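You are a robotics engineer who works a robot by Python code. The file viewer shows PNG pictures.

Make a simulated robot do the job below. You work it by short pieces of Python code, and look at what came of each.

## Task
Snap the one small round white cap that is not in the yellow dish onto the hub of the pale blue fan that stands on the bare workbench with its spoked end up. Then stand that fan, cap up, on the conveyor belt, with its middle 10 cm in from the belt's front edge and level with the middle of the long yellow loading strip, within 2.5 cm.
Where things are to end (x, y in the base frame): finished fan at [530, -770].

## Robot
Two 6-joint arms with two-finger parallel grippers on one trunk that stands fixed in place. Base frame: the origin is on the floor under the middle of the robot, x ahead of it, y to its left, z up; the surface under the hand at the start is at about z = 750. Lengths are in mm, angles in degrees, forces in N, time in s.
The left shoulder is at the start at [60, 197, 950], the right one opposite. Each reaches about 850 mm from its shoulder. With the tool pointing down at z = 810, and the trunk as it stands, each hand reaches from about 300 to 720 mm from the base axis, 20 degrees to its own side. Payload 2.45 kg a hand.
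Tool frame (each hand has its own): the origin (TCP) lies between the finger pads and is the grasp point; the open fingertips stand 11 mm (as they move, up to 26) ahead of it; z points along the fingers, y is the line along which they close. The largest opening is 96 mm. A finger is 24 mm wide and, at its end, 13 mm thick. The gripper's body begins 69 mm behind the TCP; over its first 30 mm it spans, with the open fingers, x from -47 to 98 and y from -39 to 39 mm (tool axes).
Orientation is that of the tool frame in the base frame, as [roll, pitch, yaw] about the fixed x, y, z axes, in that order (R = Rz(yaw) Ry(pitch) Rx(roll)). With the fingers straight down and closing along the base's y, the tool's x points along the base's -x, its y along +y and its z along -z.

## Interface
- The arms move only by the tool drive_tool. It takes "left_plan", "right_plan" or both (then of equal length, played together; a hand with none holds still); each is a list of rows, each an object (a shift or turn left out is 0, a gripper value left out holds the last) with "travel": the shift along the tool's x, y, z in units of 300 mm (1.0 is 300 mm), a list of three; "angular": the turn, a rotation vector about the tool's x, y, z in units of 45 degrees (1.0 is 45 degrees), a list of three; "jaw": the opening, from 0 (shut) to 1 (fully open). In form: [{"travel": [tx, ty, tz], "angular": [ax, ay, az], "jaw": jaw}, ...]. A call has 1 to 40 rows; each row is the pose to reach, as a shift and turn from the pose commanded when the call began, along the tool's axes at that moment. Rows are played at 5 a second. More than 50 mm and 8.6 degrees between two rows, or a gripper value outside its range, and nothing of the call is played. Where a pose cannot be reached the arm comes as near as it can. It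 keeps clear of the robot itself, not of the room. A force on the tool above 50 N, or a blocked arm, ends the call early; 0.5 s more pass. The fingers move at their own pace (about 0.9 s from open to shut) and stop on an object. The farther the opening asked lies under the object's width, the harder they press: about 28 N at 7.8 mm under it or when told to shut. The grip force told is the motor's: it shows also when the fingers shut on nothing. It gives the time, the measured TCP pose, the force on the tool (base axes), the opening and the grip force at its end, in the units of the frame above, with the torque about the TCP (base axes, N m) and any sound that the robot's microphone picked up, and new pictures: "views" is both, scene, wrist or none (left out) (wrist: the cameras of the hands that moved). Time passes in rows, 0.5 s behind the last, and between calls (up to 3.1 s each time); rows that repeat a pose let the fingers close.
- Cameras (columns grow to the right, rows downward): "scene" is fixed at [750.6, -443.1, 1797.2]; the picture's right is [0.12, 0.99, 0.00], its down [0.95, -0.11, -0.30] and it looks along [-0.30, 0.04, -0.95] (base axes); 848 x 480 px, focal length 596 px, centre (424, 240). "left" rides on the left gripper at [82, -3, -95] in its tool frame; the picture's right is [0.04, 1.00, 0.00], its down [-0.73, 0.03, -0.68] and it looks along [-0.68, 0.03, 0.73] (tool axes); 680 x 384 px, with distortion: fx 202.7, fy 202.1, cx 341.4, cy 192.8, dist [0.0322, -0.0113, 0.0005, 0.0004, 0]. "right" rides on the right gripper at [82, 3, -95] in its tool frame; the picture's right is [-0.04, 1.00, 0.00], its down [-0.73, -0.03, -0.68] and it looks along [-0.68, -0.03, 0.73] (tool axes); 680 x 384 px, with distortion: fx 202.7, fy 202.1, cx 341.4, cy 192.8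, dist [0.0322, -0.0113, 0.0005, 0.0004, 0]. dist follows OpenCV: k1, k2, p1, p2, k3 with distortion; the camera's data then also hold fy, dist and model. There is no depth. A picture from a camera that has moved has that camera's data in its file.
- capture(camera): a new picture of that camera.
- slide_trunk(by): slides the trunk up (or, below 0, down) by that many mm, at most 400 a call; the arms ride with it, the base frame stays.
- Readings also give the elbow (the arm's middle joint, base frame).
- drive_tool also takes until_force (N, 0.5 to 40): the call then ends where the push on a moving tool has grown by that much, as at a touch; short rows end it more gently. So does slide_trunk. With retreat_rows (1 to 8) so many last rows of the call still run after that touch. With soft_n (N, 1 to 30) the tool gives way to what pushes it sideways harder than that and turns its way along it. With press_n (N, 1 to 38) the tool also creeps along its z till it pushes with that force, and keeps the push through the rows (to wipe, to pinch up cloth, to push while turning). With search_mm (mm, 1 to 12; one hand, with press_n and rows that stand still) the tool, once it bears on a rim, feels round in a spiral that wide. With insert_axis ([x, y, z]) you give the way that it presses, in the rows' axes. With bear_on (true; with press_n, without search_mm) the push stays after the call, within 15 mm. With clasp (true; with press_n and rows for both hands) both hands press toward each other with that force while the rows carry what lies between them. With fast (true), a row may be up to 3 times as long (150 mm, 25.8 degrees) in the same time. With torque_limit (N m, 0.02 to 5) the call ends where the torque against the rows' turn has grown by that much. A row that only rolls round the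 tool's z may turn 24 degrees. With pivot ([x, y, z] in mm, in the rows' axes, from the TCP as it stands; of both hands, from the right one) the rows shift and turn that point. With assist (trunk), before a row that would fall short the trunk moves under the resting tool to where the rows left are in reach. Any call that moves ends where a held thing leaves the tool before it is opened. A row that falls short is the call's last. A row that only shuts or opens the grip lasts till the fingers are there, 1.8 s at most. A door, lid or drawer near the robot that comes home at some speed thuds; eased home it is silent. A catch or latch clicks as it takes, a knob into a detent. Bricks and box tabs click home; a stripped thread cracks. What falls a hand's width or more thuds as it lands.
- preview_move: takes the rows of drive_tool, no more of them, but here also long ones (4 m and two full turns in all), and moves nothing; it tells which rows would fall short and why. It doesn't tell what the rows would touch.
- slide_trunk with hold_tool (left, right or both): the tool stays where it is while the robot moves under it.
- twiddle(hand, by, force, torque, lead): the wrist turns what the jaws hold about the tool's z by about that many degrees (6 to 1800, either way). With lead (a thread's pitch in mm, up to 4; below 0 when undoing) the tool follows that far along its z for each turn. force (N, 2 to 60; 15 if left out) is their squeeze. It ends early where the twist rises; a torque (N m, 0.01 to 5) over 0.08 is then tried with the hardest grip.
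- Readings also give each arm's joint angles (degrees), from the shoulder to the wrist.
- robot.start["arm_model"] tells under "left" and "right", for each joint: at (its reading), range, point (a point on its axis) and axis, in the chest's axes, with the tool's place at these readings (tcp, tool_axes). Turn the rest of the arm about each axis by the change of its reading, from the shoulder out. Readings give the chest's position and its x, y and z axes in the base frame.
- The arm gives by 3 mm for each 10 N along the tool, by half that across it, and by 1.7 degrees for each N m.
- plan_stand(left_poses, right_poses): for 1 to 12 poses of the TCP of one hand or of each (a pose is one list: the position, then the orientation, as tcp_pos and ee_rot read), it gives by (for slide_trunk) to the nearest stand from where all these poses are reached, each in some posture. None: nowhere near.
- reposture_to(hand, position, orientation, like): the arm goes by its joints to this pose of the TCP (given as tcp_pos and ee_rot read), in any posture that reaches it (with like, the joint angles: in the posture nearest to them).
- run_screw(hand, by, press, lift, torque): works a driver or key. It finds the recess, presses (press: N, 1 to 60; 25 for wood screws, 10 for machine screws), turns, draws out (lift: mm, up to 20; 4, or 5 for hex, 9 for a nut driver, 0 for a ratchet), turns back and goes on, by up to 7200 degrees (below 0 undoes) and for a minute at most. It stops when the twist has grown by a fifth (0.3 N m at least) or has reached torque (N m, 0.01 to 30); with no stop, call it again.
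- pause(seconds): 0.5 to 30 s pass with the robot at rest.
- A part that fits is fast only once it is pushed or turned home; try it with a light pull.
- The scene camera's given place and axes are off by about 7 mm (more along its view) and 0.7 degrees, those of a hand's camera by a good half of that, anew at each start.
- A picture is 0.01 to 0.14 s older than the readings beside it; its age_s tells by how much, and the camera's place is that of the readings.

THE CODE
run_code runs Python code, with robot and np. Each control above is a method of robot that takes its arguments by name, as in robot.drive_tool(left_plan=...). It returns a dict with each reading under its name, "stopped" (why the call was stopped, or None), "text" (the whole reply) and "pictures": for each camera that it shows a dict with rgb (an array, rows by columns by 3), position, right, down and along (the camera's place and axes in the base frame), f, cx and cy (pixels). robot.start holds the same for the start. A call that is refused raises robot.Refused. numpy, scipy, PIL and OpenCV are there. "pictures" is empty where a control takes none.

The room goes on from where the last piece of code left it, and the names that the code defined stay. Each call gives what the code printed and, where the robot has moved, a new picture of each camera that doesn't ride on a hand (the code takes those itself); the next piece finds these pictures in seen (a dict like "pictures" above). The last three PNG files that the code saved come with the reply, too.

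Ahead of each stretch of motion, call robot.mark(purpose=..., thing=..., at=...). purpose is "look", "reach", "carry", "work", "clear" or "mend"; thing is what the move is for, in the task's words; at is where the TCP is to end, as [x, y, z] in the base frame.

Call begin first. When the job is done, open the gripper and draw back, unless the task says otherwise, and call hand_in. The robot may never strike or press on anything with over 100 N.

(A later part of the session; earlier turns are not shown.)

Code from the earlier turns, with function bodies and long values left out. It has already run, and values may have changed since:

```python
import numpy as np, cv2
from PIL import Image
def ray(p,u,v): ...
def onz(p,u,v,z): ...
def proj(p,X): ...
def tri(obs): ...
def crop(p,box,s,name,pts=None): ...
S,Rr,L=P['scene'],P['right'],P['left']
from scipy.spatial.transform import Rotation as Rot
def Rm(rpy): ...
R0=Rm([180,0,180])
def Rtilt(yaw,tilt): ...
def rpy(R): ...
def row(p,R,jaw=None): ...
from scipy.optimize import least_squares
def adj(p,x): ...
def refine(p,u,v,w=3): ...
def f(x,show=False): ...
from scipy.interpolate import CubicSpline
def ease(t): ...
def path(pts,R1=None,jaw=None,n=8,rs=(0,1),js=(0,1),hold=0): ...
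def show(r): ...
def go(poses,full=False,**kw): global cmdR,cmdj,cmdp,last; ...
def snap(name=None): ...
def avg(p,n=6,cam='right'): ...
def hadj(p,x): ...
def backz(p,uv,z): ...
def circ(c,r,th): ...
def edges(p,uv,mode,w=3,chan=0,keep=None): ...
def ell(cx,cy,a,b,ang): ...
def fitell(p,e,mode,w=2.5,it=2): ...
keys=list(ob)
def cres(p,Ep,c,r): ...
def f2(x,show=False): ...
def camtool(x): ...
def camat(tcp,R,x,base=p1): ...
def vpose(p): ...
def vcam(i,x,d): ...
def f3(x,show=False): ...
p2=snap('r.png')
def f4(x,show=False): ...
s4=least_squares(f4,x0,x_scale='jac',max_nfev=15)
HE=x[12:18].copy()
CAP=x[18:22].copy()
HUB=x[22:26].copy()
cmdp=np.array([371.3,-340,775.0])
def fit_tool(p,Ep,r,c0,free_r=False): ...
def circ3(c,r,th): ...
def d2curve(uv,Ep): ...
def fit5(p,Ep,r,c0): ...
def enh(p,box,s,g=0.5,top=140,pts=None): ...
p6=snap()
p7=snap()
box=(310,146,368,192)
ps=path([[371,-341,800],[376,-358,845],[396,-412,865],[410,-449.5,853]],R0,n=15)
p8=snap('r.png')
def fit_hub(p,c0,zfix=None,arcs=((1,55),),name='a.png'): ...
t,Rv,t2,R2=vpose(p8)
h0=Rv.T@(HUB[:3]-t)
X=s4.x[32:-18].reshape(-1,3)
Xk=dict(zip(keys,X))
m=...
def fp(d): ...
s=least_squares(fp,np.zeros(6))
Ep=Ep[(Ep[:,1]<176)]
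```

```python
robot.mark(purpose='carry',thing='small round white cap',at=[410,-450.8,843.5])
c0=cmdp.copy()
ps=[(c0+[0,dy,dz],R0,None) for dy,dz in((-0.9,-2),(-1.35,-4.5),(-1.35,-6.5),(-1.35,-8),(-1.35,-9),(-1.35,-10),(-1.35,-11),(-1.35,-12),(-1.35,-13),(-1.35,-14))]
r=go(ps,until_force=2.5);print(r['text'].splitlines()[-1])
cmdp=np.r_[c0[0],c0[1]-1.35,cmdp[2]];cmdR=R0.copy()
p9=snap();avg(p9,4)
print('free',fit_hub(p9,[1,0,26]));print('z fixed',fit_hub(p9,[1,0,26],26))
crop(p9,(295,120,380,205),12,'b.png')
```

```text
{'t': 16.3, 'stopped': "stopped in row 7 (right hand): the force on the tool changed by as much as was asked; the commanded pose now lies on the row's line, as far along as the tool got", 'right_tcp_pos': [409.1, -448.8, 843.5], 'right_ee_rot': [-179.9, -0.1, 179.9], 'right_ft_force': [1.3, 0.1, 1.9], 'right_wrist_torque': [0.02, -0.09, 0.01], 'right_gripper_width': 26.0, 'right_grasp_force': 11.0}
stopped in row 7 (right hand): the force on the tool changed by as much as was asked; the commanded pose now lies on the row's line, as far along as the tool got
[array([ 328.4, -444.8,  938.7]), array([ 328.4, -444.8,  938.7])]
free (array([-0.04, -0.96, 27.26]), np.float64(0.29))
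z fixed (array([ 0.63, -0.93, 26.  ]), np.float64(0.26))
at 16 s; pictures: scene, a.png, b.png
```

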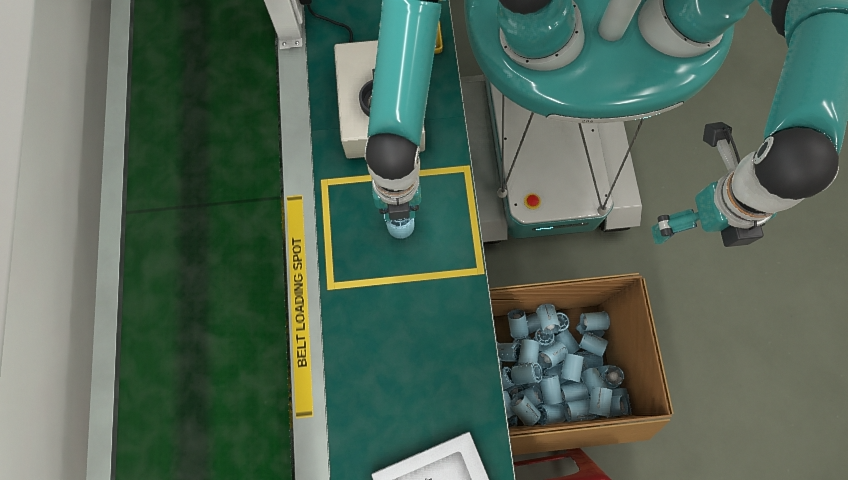

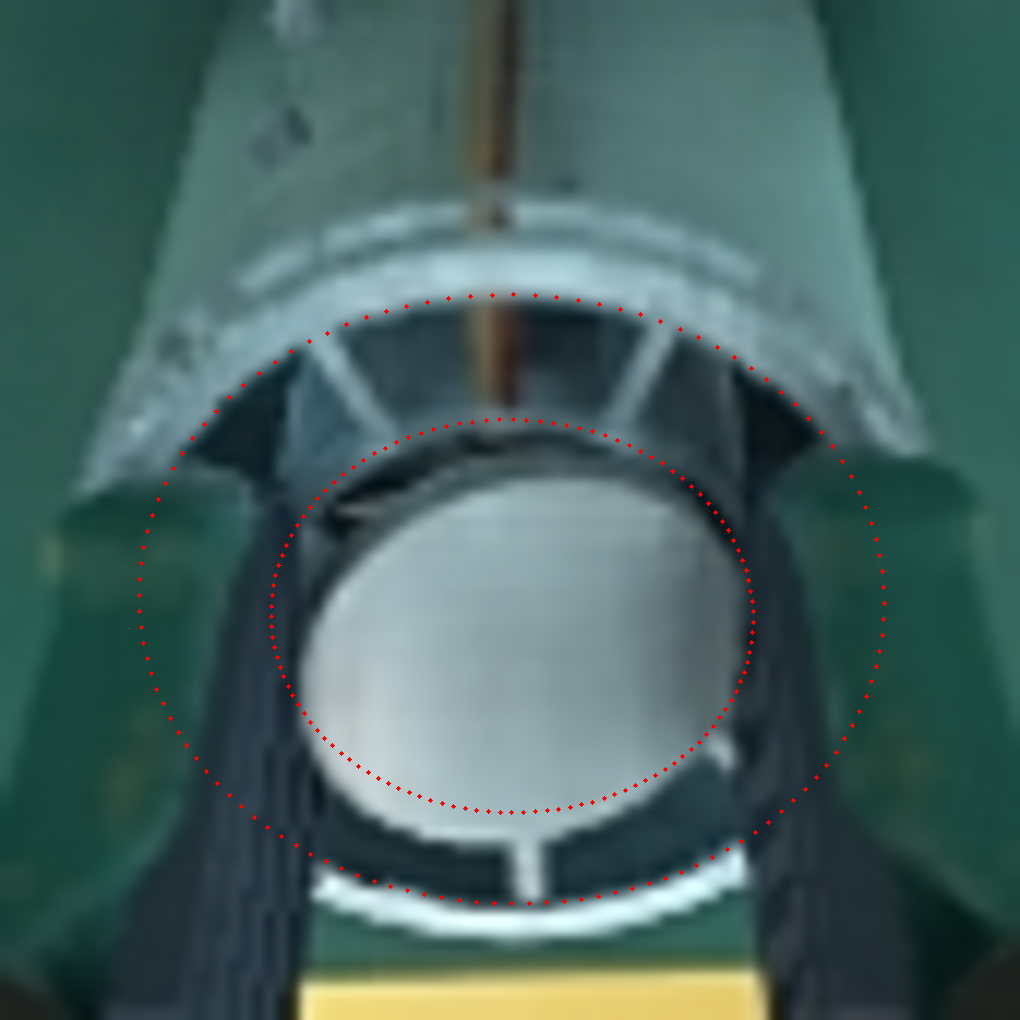

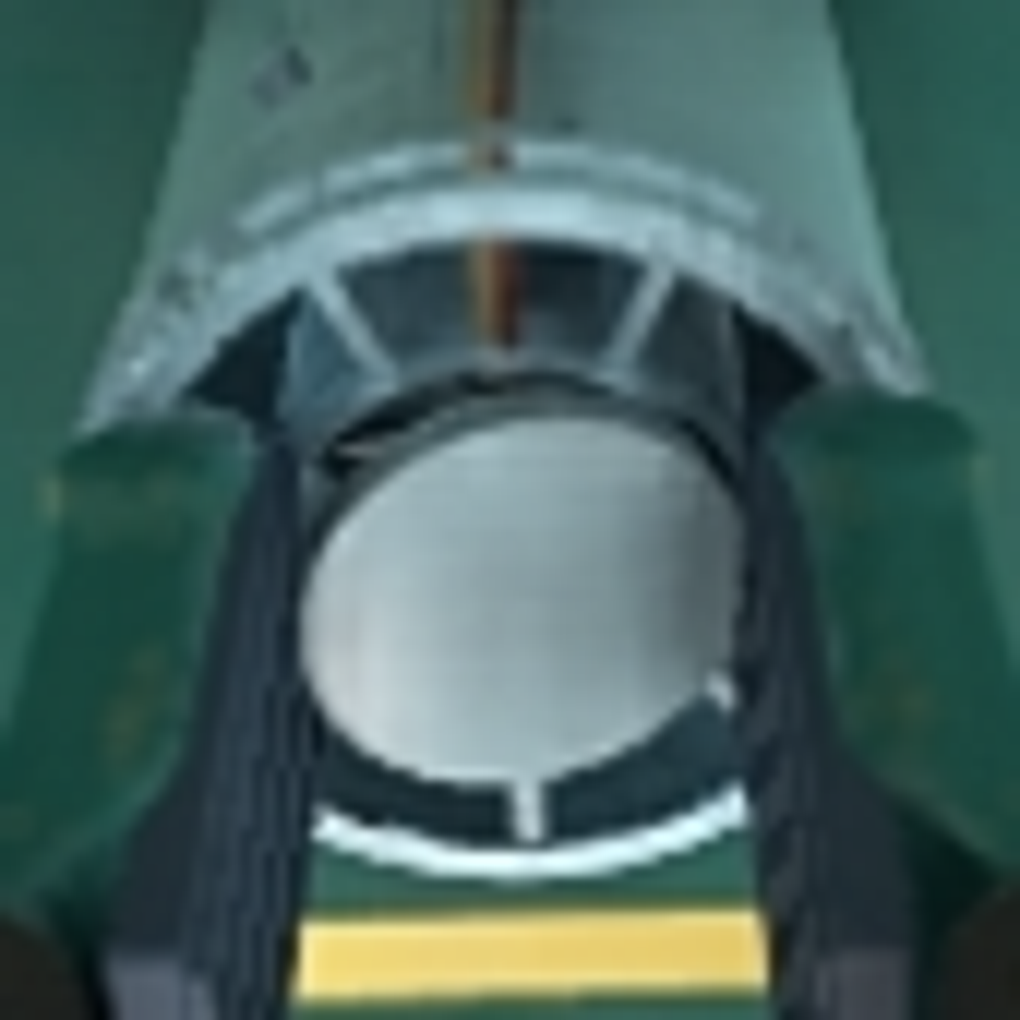

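```python
robot.mark(purpose='carry',thing='small round white cap',at=[410.8,-451.8,844.3])
c0=cmdp.copy()
r=go([(c0+[0.2,-0.3,0.9],R0,None),(c0+[0.8,-1.0,0.9],R0,None)])
p10=snap();avg(p10,4)
def fit_hub2(p,c0,name='a.png'):
    ct=camat(np.zeros(3),np.eye(3),HE,p);c=np.array(c0,float)
    T=np.linspace(-np.pi,np.pi,120,endpoint=False)
    for it in range(3):
        w=1.8 if it==0 else 1.2
        k=(np.abs(T)<np.radians(55))|(np.abs(T)>np.radians(147))
        Er=edges(p,proj(ct,circ(c,22.0,T)),'rise',w,keep=k)
        s=least_squares(lambda x:cres(ct,Er,x,22.0),c,loss='soft_l1',f_scale=.25);c=s.x
    crop(p,(295,115,380,200),12,name,np.vstack([proj(ct,circ(c,HUB[3],T)),Er]))
    return c.round(2),s.fun.std().round(2)
print('before',fit_hub2(p9,[1,0,26]));print('now',fit_hub2(p10,[1,0,26]),fit_hub(p10,[1,0,26],26.4,name='b.png'))
```

```text
{'t': 17.0, 'stopped': None, 'right_tcp_pos': [408.1, -451.1, 845.2], 'right_ee_rot': [-179.9, -0.3, 179.9], 'right_ft_force': [-0.8, -0.4, 0.8], 'right_wrist_torque': [-0.02, 0.01, 0.04], 'right_gripper_width': 26.0, 'right_grasp_force': 10.9}
[array([ 329.6, -446.5,  940.7]), array([ 329.6, -446.5,  940.7])]
before (array([ 1.09, -0.92, 24.71]), np.float64(0.16))
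now (array([ 1.3 ,  0.76, 25.91]), np.float64(0.2)) (array([ 1.17,  0.67, 26.4 ]), np.float64(0.31))
at 17 s; pictures: scene, a.png, b.png
```

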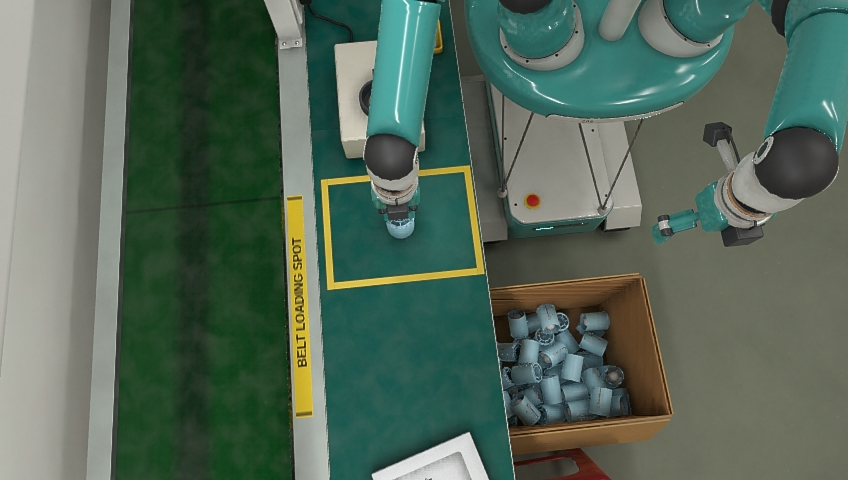

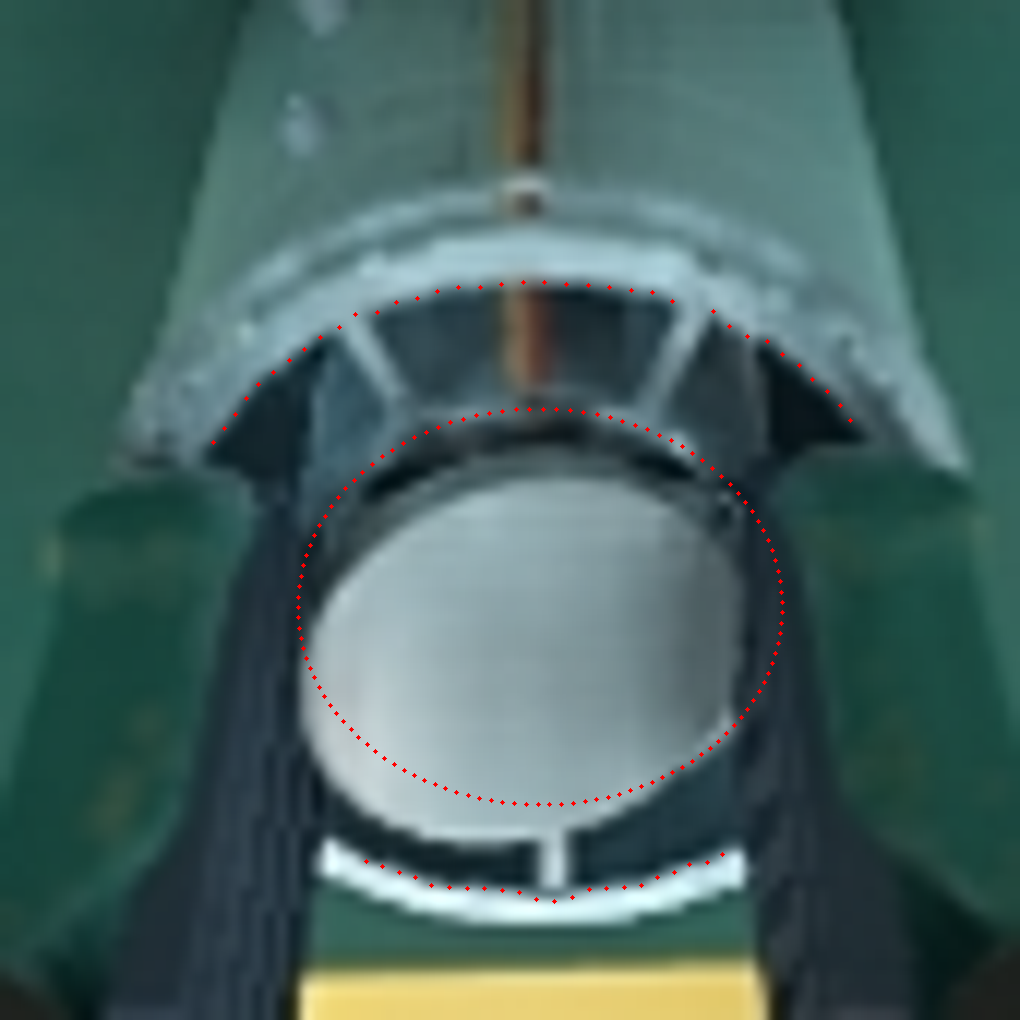

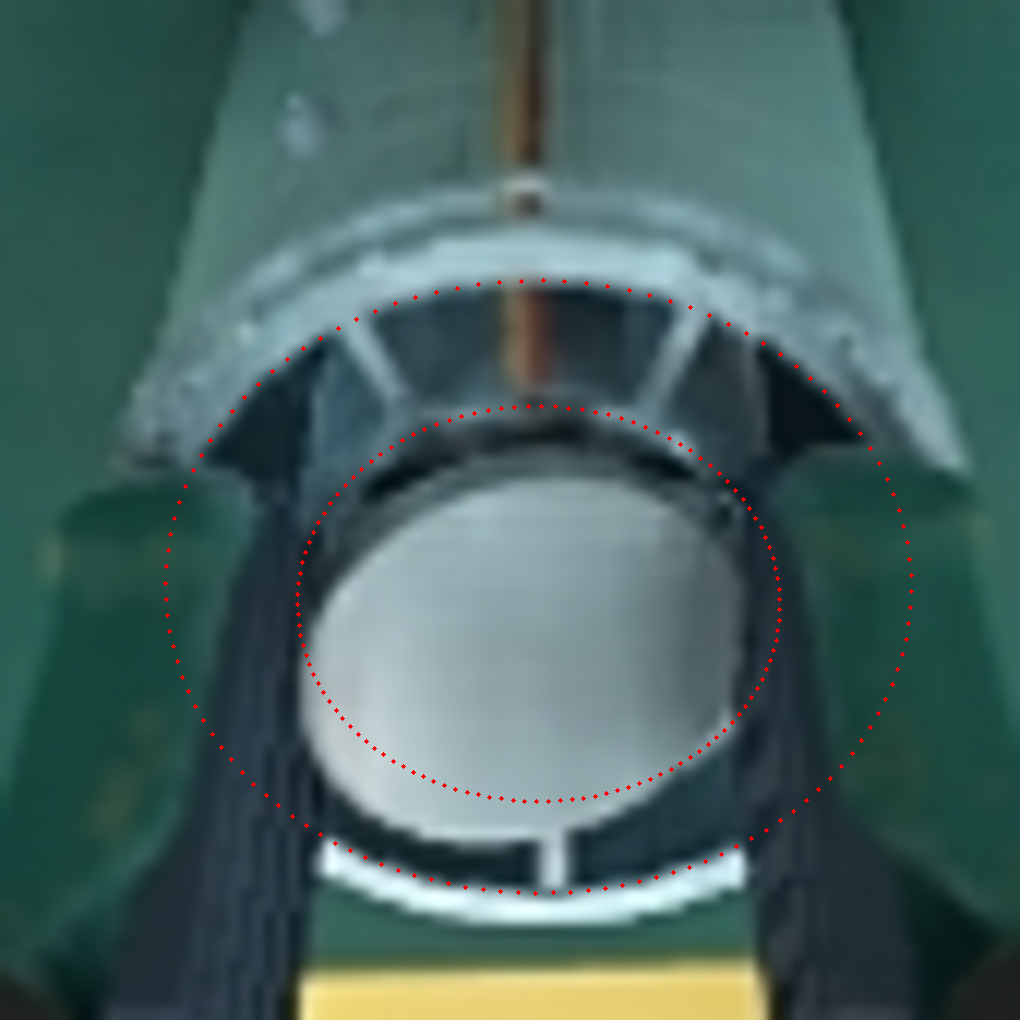

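```python
robot.mark(purpose='carry',thing='small round white cap',at=[410.8,-451.3,843.8])
q=cmdp+[0,0.5,-0.6]
r=go([(q,R0,None),(q,R0,None),(q,R0,0.33)],full=True)
p11=snap();avg(p11,4)
print(fit_hub2(p11,[1,0,26],'b.png'))
crop(p11,(295,120,380,205),12,'a.png')
```

```text
t: 18.3
left_tcp_pos: [543.6, -43.5, 1014.5]
left_ee_rot: [-180.0, 0.0, 179.9]
left_ft_force: [-0.1, 0.1, 0.4]
left_mean force: [0.04, 0.27, -0.37]
left_wrist_torque: [0.03, -0.01, 0.02]
left_gripper_width: 96.0
left_grasp_force: 0.0
left_joint angles: [-33.8, 55.3, 0.0, 36.4, -16.7, 99.3, 32.6]
left_elbow: [303.7, 98.2, 1159.3]
right_tcp_pos: [408.6, -451.2, 844.7]
right_ee_rot: [180.0, 0.1, 179.8]
right_ft_force: [0.0, 0.0, 0.5]
right_mean force: [0.4, -0.12, -0.02]
right_wrist_torque: [0.0, 0.01, 0.03]
right_gripper_width: 32.1
right_grasp_force: 0.2
right_joint angles: [29.5, 17.8, 0.0, 101.8, -22.2, 52.3, -17.0]
right_elbow: [178.3, -367.6, 1212.7]
right joints allow a turn about the tool's z of: [190.0, -150.0]
trunk travel left (down, up): [-425.0, 165.0]
chest position: [0.9, 0.6, 949.4]
chest axes: [[1.0, 0.0, -0.0006], [0.0, 1.0, 0.0001], [0.0006, -0.0001, 1.0]]
[array([ 327.4, -447.1,  939.3]), array([ 327.4, -447.1,  939.3])]
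(array([ 1.75,  0.96, 25.83]), np.float64(0.15))
at 18 s; pictures: scene, b.png, a.png
```

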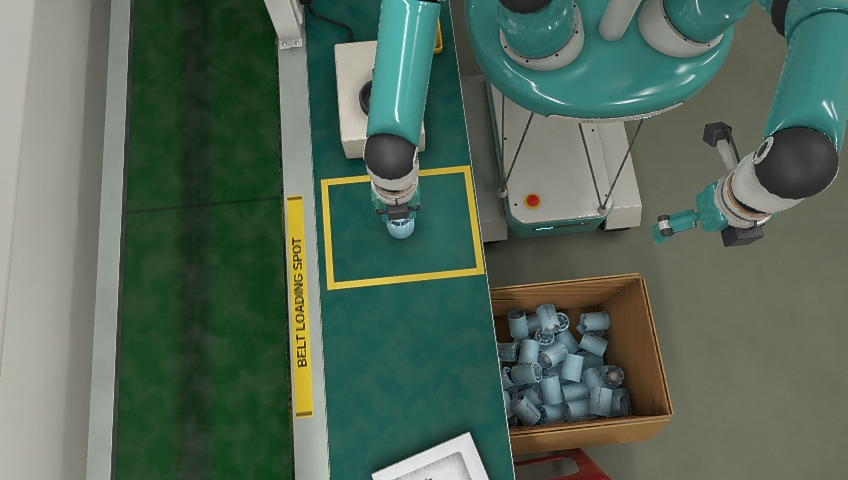

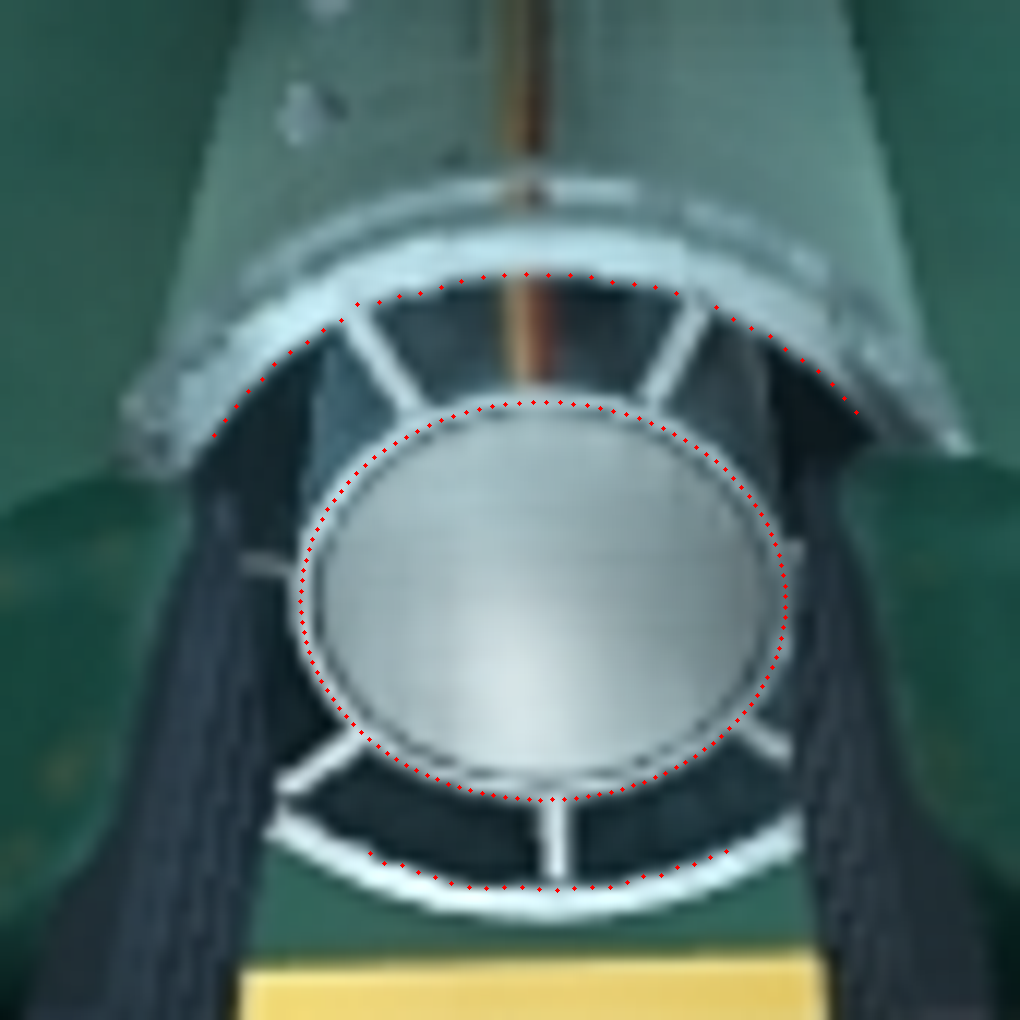

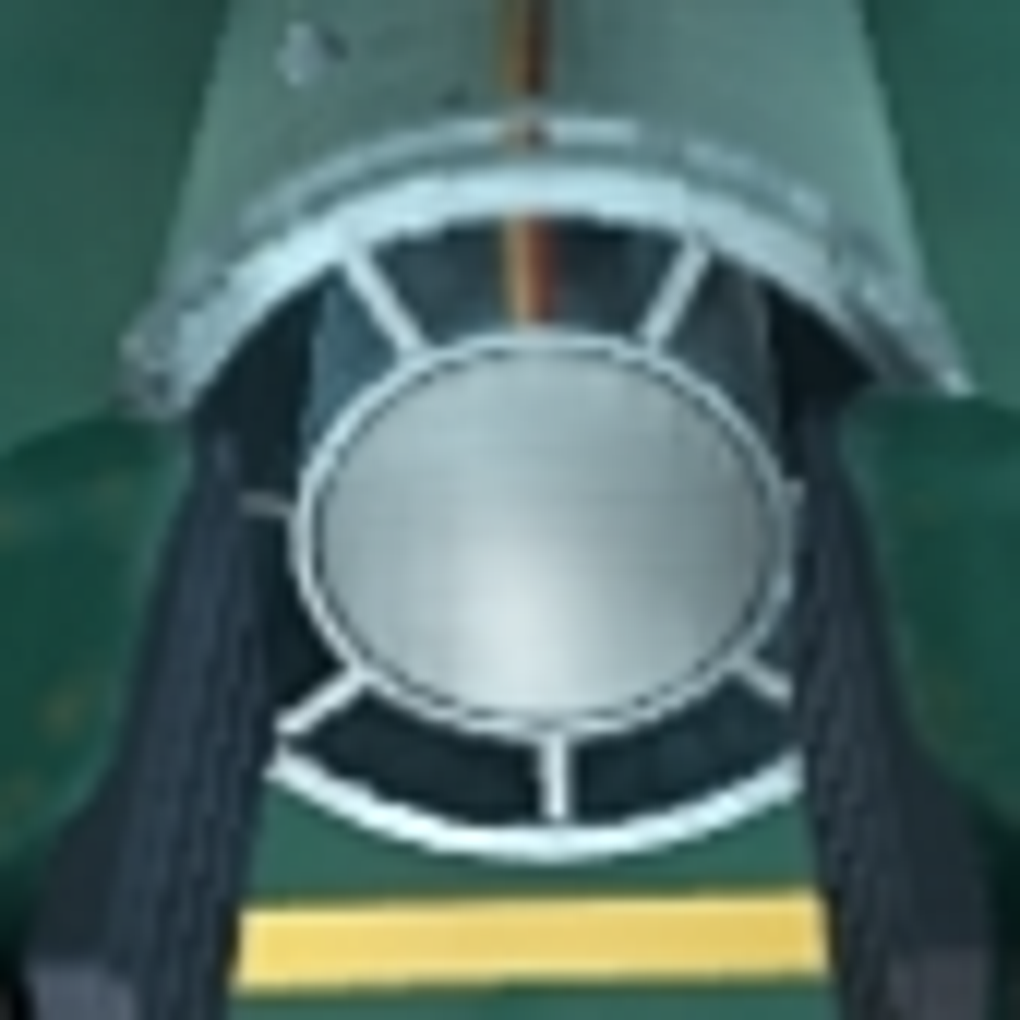

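```python
c0=cmdp.copy();h=c0+[-1.6,0.8,0]
robot.mark(purpose='reach',thing='small round white cap',at=list(h+[0,0,5]))
r=go([(c0+[-0.4,0.2,5],R0,0.33),(c0+[-1.2,0.6,10],R0,0.25),(h+[0,0,11],R0,0.1),(h+[0,0,9],R0,0.0),(h+[0,0,5.5],R0,0.0)])
p12=snap();crop(p12,(295,115,380,200),12,'a.png')
print(fit_hub(p12,[0,0,31.3],31.3,name='b.png'))
```

```text
{'t': 19.8, 'stopped': None, 'right_tcp_pos': [408.3, -450.5, 849.2], 'right_ee_rot': [-179.9, 0.0, 179.8], 'right_ft_force': [-0.1, -0.5, 0.3], 'right_wrist_torque': [-0.03, -0.01, 0.0], 'right_gripper_width': 0.2, 'right_grasp_force': 21.4}
(array([-0.2, -0.1, 31.3]), np.float64(0.25))
at 20 s; pictures: scene, a.png, b.png
```

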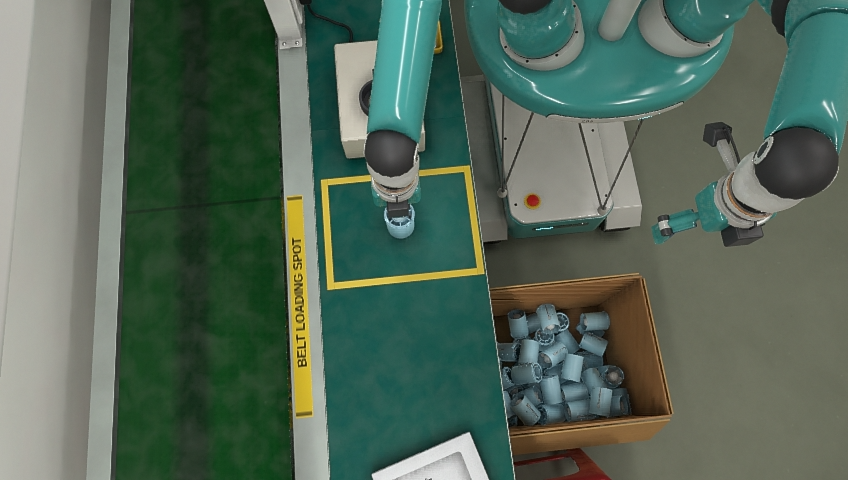

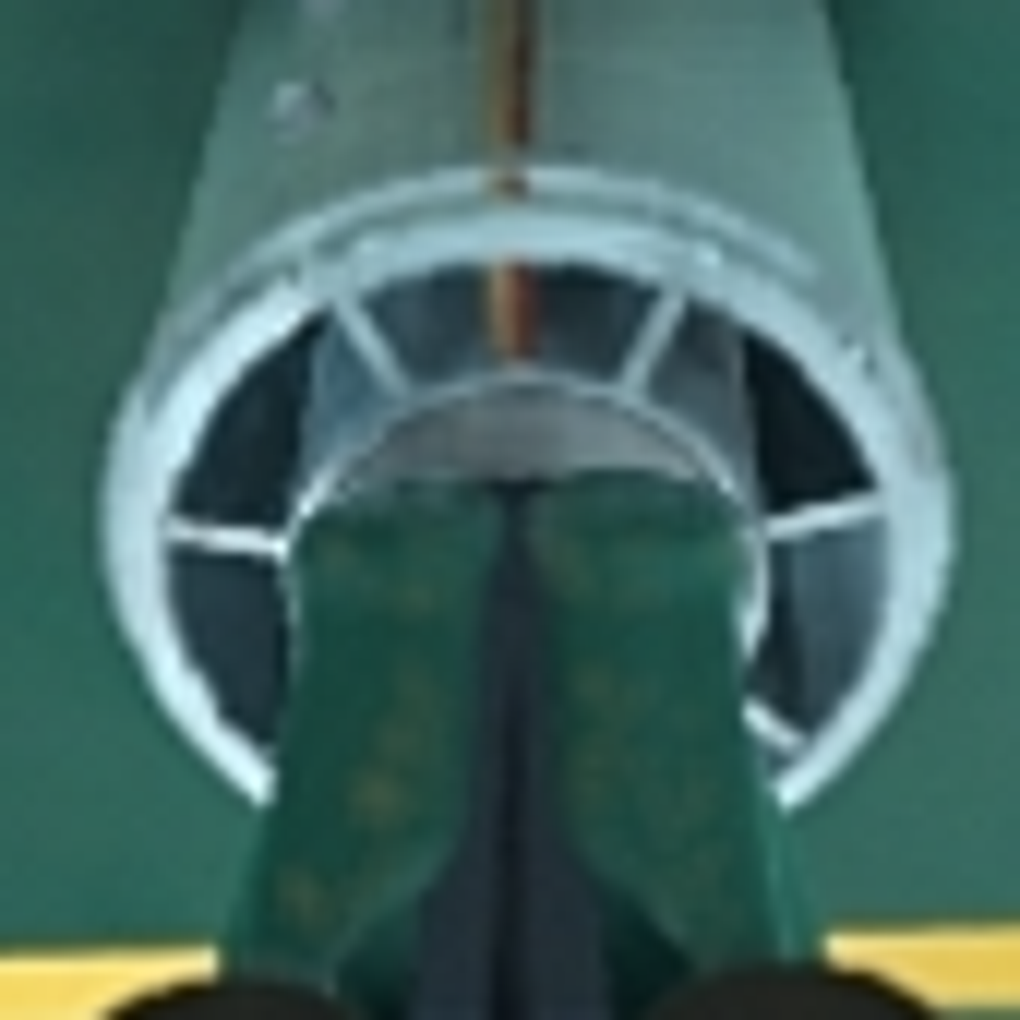

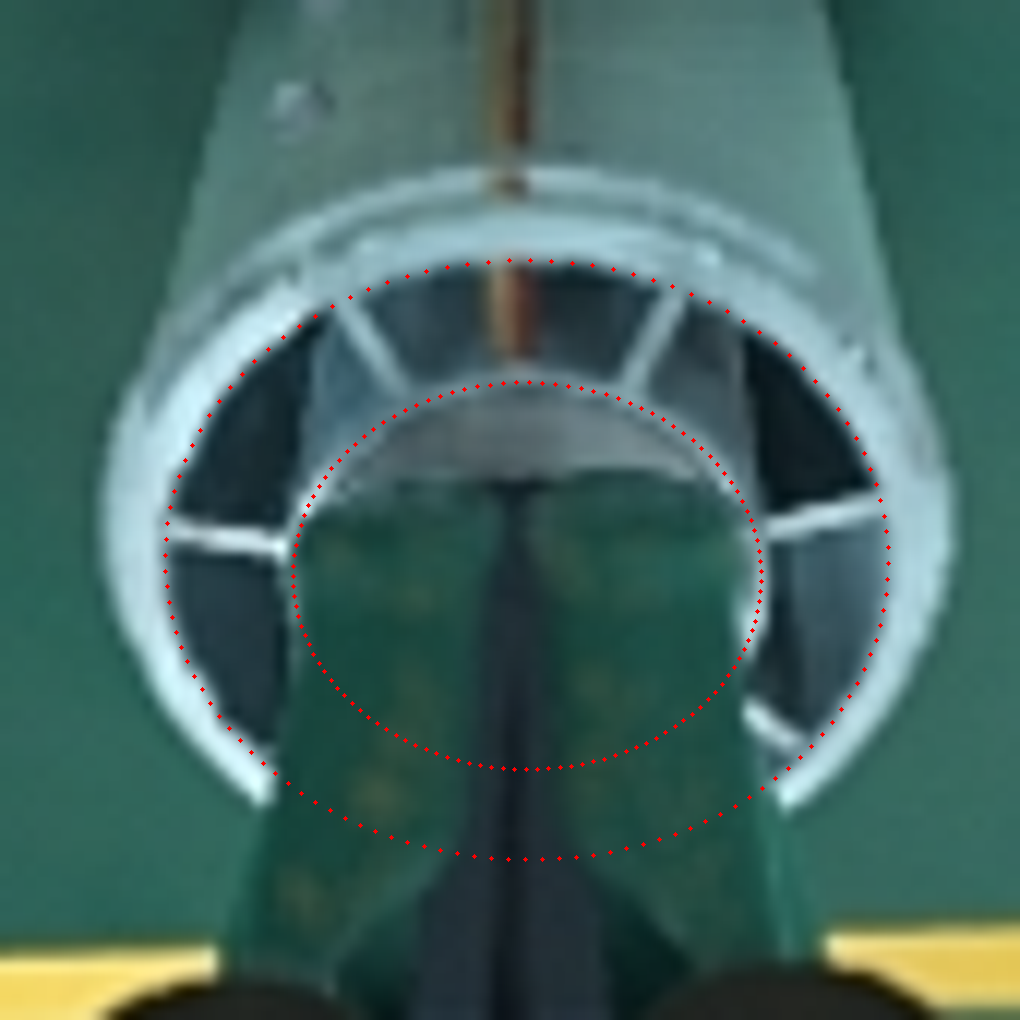

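```python
robot.mark(purpose='work',thing='small round white cap',at=[409,-450.5,843.5])
cb=cmdp.copy()
r=go([(cmdp.copy(),R0,0.0)]*8,press_n=25,full=True)
cmdp=np.r_[cb[:2],cmdp[2]];cmdR=R0.copy()
p13=snap();crop(p13,(295,115,380,200),12,'a.png')
```

```text
t: 21.5
left_tcp_pos: [542.4, -41.1, 1014.0]
left_ee_rot: [-179.9, 0.1, 179.9]
left_ft_force: [0.6, -0.4, 0.3]
left_mean force: [0.08, 0.07, 0.1]
left_wrist_torque: [-0.02, 0.01, -0.01]
left_gripper_width: 96.0
left_grasp_force: 0.0
left_joint angles: [-33.8, 55.3, 0.0, 36.5, -16.7, 99.2, 32.6]
left_elbow: [303.7, 98.2, 1159.3]
right_tcp_pos: [409.7, -449.2, 842.2]
right_ee_rot: [-179.6, 0.4, 179.9]
right_ft_force: [-0.7, 0.6, 22.7]
right_mean force: [-0.55, 0.86, 16.81]
right_wrist_torque: [0.02, 0.04, 0.01]
right_gripper_width: 0.2
right_grasp_force: 22.0
right_joint angles: [29.6, 17.9, 0.0, 102.5, -22.6, 51.2, -16.5]
right_elbow: [179.6, -365.8, 1216.7]
right joints allow a turn about the tool's z of: [190.0, -150.0]
trunk travel left (down, up): [-425.0, 165.0]
chest position: [-0.8, 0.2, 948.5]
chest axes: [[1.0, 0.0, 0.0008], [0.0, 1.0, -0.0013], [-0.0008, 0.0013, 1.0]]
heard: snap
at 22 s; pictures: scene, a.png
```

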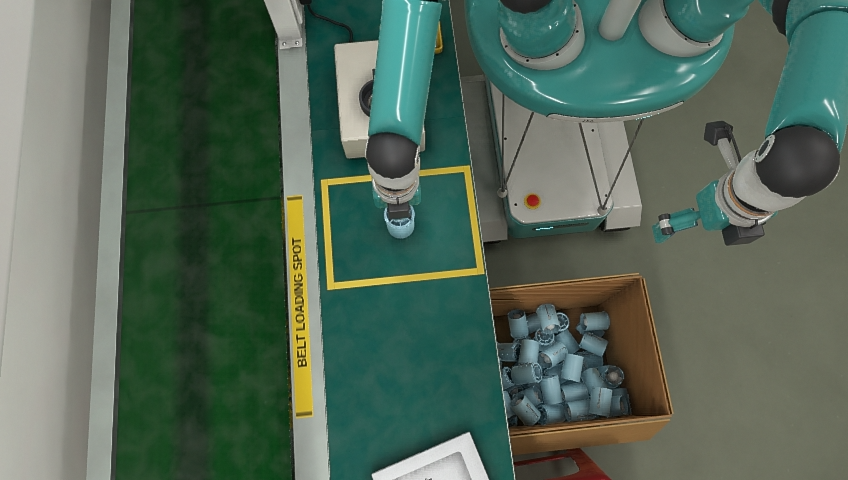

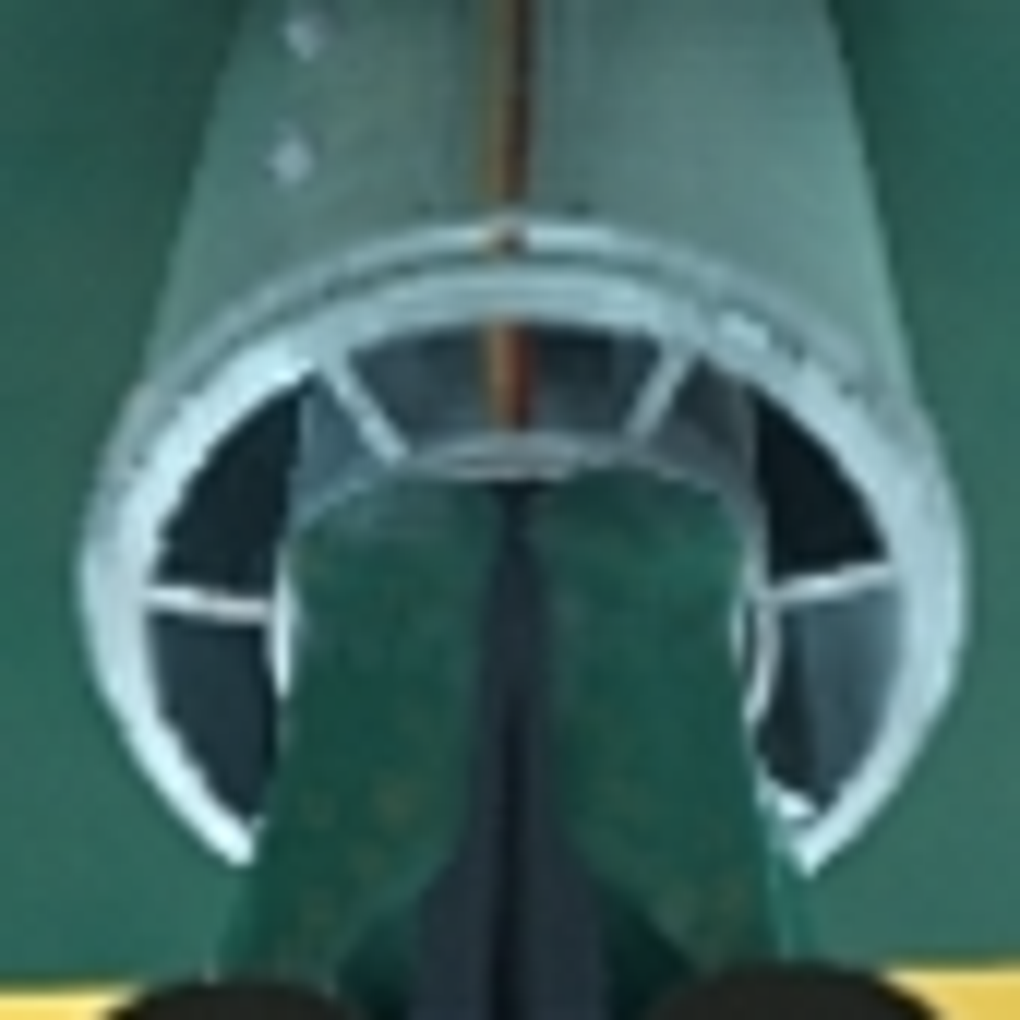

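```python
Sa=adj(S,s4.x[:6]);D=s4.x[-18:].reshape(3,6);Cv=[vcam(i,HE,D[i]) for i in range(3)]
for (b,t_) in(((346,157.7),(342,140.3)),((424.5,150.7),(424.3,131.7))):
    B=onz(Sa,*b,750);o,d=ray(Sa,*t_);print('tester',B.round(0),(o+d*(B[0]-o[0])/d[0]).round(0))
print('nest',onz(Sa,379,98,860))
print('lugs',tri([(Cv[1],195.5,179.5),(Cv[2],153.5,219)]),tri([(Cv[1],183.8,193.7),(Cv[2],132.5,243.3)]))
for Xl in(tri([(Cv[1],195.5,179.5),(Cv[2],153.5,219)])[0],tri([(Cv[1],183.8,193.7),(Cv[2],132.5,243.3)])[0]):
    d=Xl[:2]-HUB[:2];print(np.hypot(*d),np.degrees(np.arctan2(d[1],d[0])),Xl[2])
T=np.linspace(0,2*np.pi,90)
crop(p2,(100,180,250,310),7,'a.png',np.vstack([proj(Cv[2],circ(np.r_[HUB[:2],z],r_,T)) for z,r_ in((750,24.5),(780,24.5),(812.5,26.3),(817.5,25))]))
print('belt edge',[onz(Sa,u,v,750).round(0) for u,v in((284,200),(289,320),(294,440))],'far',onz(Sa,121,300,750).round(0))
print('strip',[onz(Sa,u,v,750).round(0) for u,v in((287,197),(302,196),(297,417),(313,416))])
# belt height from its seam, seen from the scene camera and the hand
c8=camat(*vpose(p8)[:2],HE)
for z in(730,740,750,760):print(z,onz(Sa,200,206,z).round(0),onz(Sa,270,201,z).round(0),'|',onz(Cv[0],100,25,z).round(0),onz(Cv[0],170,21.5,z).round(0),'|',onz(c8,10,35,z).round(0),onz(c8,50,31,z).round(0))
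crop(S,(110,170,340,440),4,'b.png')
crop(p8,(0,0,280,330),4,'c.png')
```

```text
tester [ 264. -539.  750.] [ 264. -537.  824.]
tester [ 266. -389.  750.] [ 266. -390.  829.]
nest [ 208.3231803  -463.04383029  860.        ]
lugs (array([ 388.31650941, -464.2362343 ,  778.4293324 ]), [np.float64(0.15319015999523214), np.float64(0.15319015999534344)]) (array([ 386.26440559, -461.7351781 ,  798.66321645]), [np.float64(0.10918477888388428), np.float64(0.10918477888393519)])
26.022438262215502 -144.82158546372983 778.4293323980783
26.456316906336124 -151.8266508036498 798.6632164549001
belt edge [array([ 337., -659.,  750.]), array([ 562., -660.,  750.]), array([ 762., -661.,  750.])] far [ 494. -953.  750.]
strip [array([ 332., -653.,  750.]), array([ 333., -626.,  750.]), array([ 726., -654.,  750.]), array([ 727., -627.,  750.])]
730 [ 324. -821.  730.] [ 328. -690.  730.] | [ 330. -780.  730.] [ 331. -680.  730.] | [ 330. -724.  730.] [ 332. -684.  730.]
740 [ 328. -818.  740.] [ 332. -687.  740.] | [ 330. -771.  740.] [ 330. -674.  740.] | [ 330. -711.  740.] [ 332. -673.  740.]
750 [ 332. -814.  750.] [ 336. -685.  750.] | [ 329. -762.  750.] [ 330. -668.  750.] | [ 330. -698.  750.] [ 331. -662.  750.]
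760 [ 336. -811.  760.] [ 340. -683.  760.] | [ 329. -753.  760.] [ 330. -661.  760.] | [ 329. -685.  760.] [ 331. -650.  760.]
at 22 s; pictures: a.png, b.png, c.png
```

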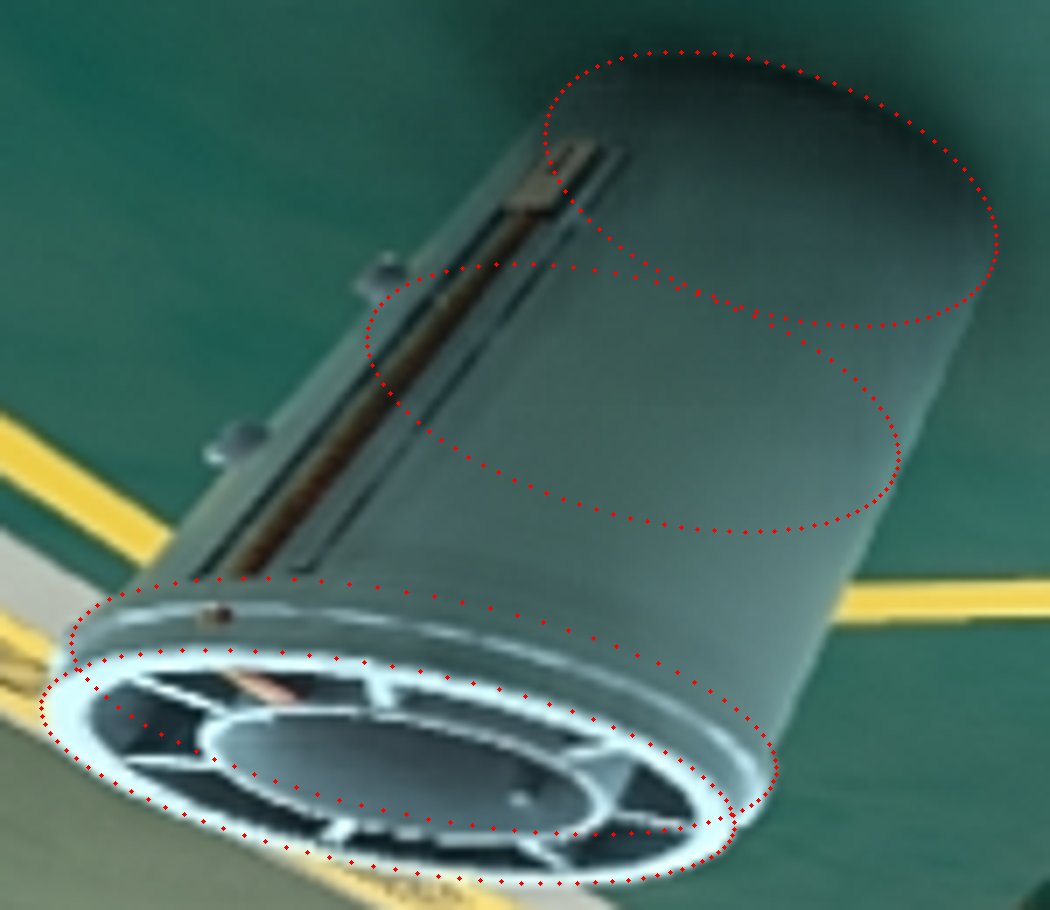

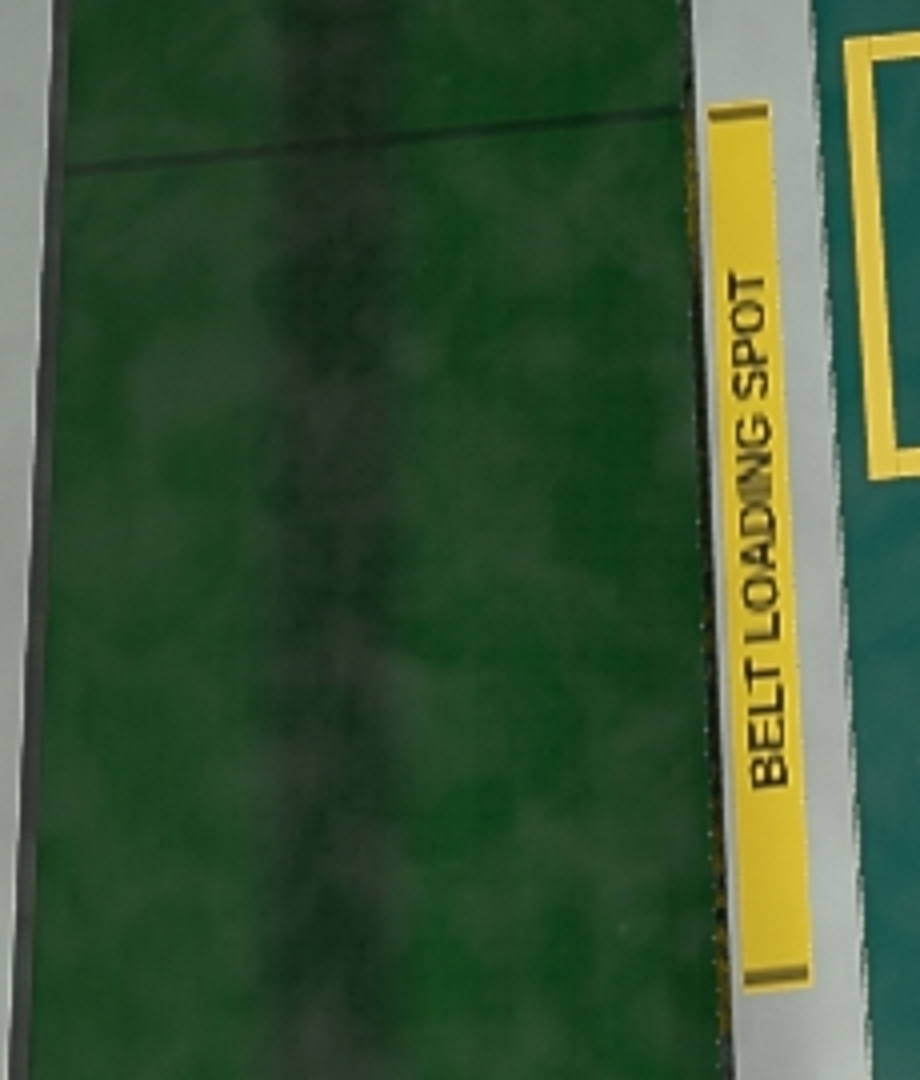

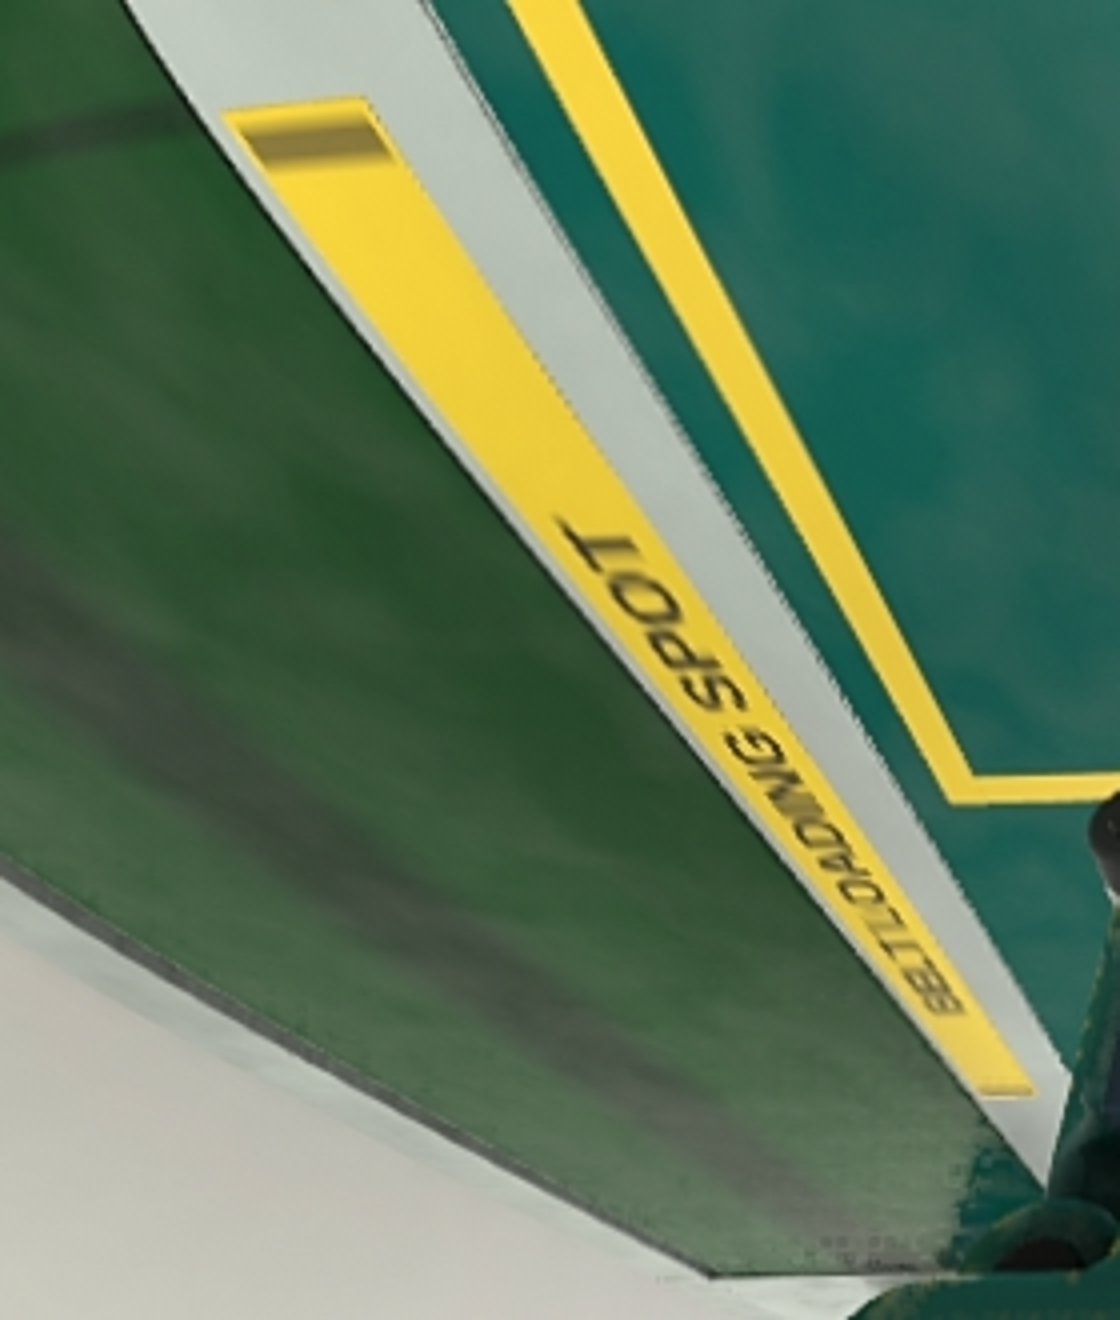

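```python
cmdp=np.r_[cb[:2],836.0];cmdR=R0.copy();cmdj=0.0
FAN=np.array([HUB[0],HUB[1]])
TILT,YAW=42,-43
Rg=Rtilt(YAW,TILT);G=np.r_[FAN,783]-9*Rg[:,2];PRE=G-38*Rg[:,2]
print(G,PRE)
n=15;ps=[]
prof=CubicSpline([0,.3,.62,1],[[0,836],[2,864],[24,856],[np.linalg.norm(PRE[:2]-FAN),PRE[2]]],bc_type=((1,[0,60]),(1,[0,-25])))
for i in range(1,n+1):
    t=i/n;s_,z=prof(t);a=ease(np.clip((t-.1)/.9,0,1));b=ease(np.clip((t-.1)/.8,0,1))
    yaw=YAW*b;R=Rtilt(yaw,TILT*a)
    xy=FAN+(cmdp[:2]-FAN)*(1-t)-s_*np.array([np.cos(np.radians(yaw)),np.sin(np.radians(yaw))])
    ps.append((np.r_[xy,z],R,0.85*float(np.clip((t-.14)/.35,0,1))))
import itertools
hb=np.array(list(itertools.product((60,80,98,116),(-22,0,22),(-69,-85,-100,-130))),float)
def boxd(Pn):
    lo=np.array([60,-540,700]);hi=np.array([266,-389,830]);return np.linalg.norm(np.maximum(0,np.maximum(lo-Pn,Pn-hi)),axis=1).min()
for p_,R,j in ps+[(G,Rg,.85)]:
    Pn=p_+hb@R.T;print(p_.round(0),round(j,2),'tester',round(boxd(Pn)),'low',round(Pn[:,2].min()))
Rp=Rtilt(-50,TILT);PL=np.r_[530,-770,783]-9*Rp[:,2]
print(robot.preview_move(right_plan=[row(*q) for q in ps]+[row(G,Rg),row(G+[0,0,40],Rg),row(PL+[0,0,40],Rp),row(PL,Rp),row(PL-[0,0,15],Rp)])['text'])
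```

```text
[ 405.18192138 -445.1369582   789.68830343] [ 386.58581784 -427.79581111  817.9278068 ]
[ 409. -450.  841.] 0.0 tester 85 low 910
[ 410. -450.  848.] 0.0 tester 91 low 917
[ 410. -450.  855.] 0.15 tester 95 low 922
[ 408. -450.  862.] 0.31 tester 96 low 923
[ 406. -450.  866.] 0.47 tester 92 low 921
[ 402. -448.  867.] 0.63 tester 84 low 914
[ 397. -446.  866.] 0.79 tester 73 low 903
[ 393. -442.  863.] 0.85 tester 59 low 889
[ 390. -438.  858.] 0.85 tester 42 low 872
[ 388. -435.  851.] 0.85 tester 27 low 854
[ 387. -432.  843.] 0.85 tester 25 low 836
[ 387. -429.  835.] 0.85 tester 28 low 820
[ 387. -428.  827.] 0.85 tester 32 low 806
[ 387. -428.  821.] 0.85 tester 32 low 796
[ 387. -428.  818.] 0.85 tester 32 low 792
[ 405. -445.  790.] 0.85 tester 32 low 763
every row is in reach
at 22 s; pictures: scene
```

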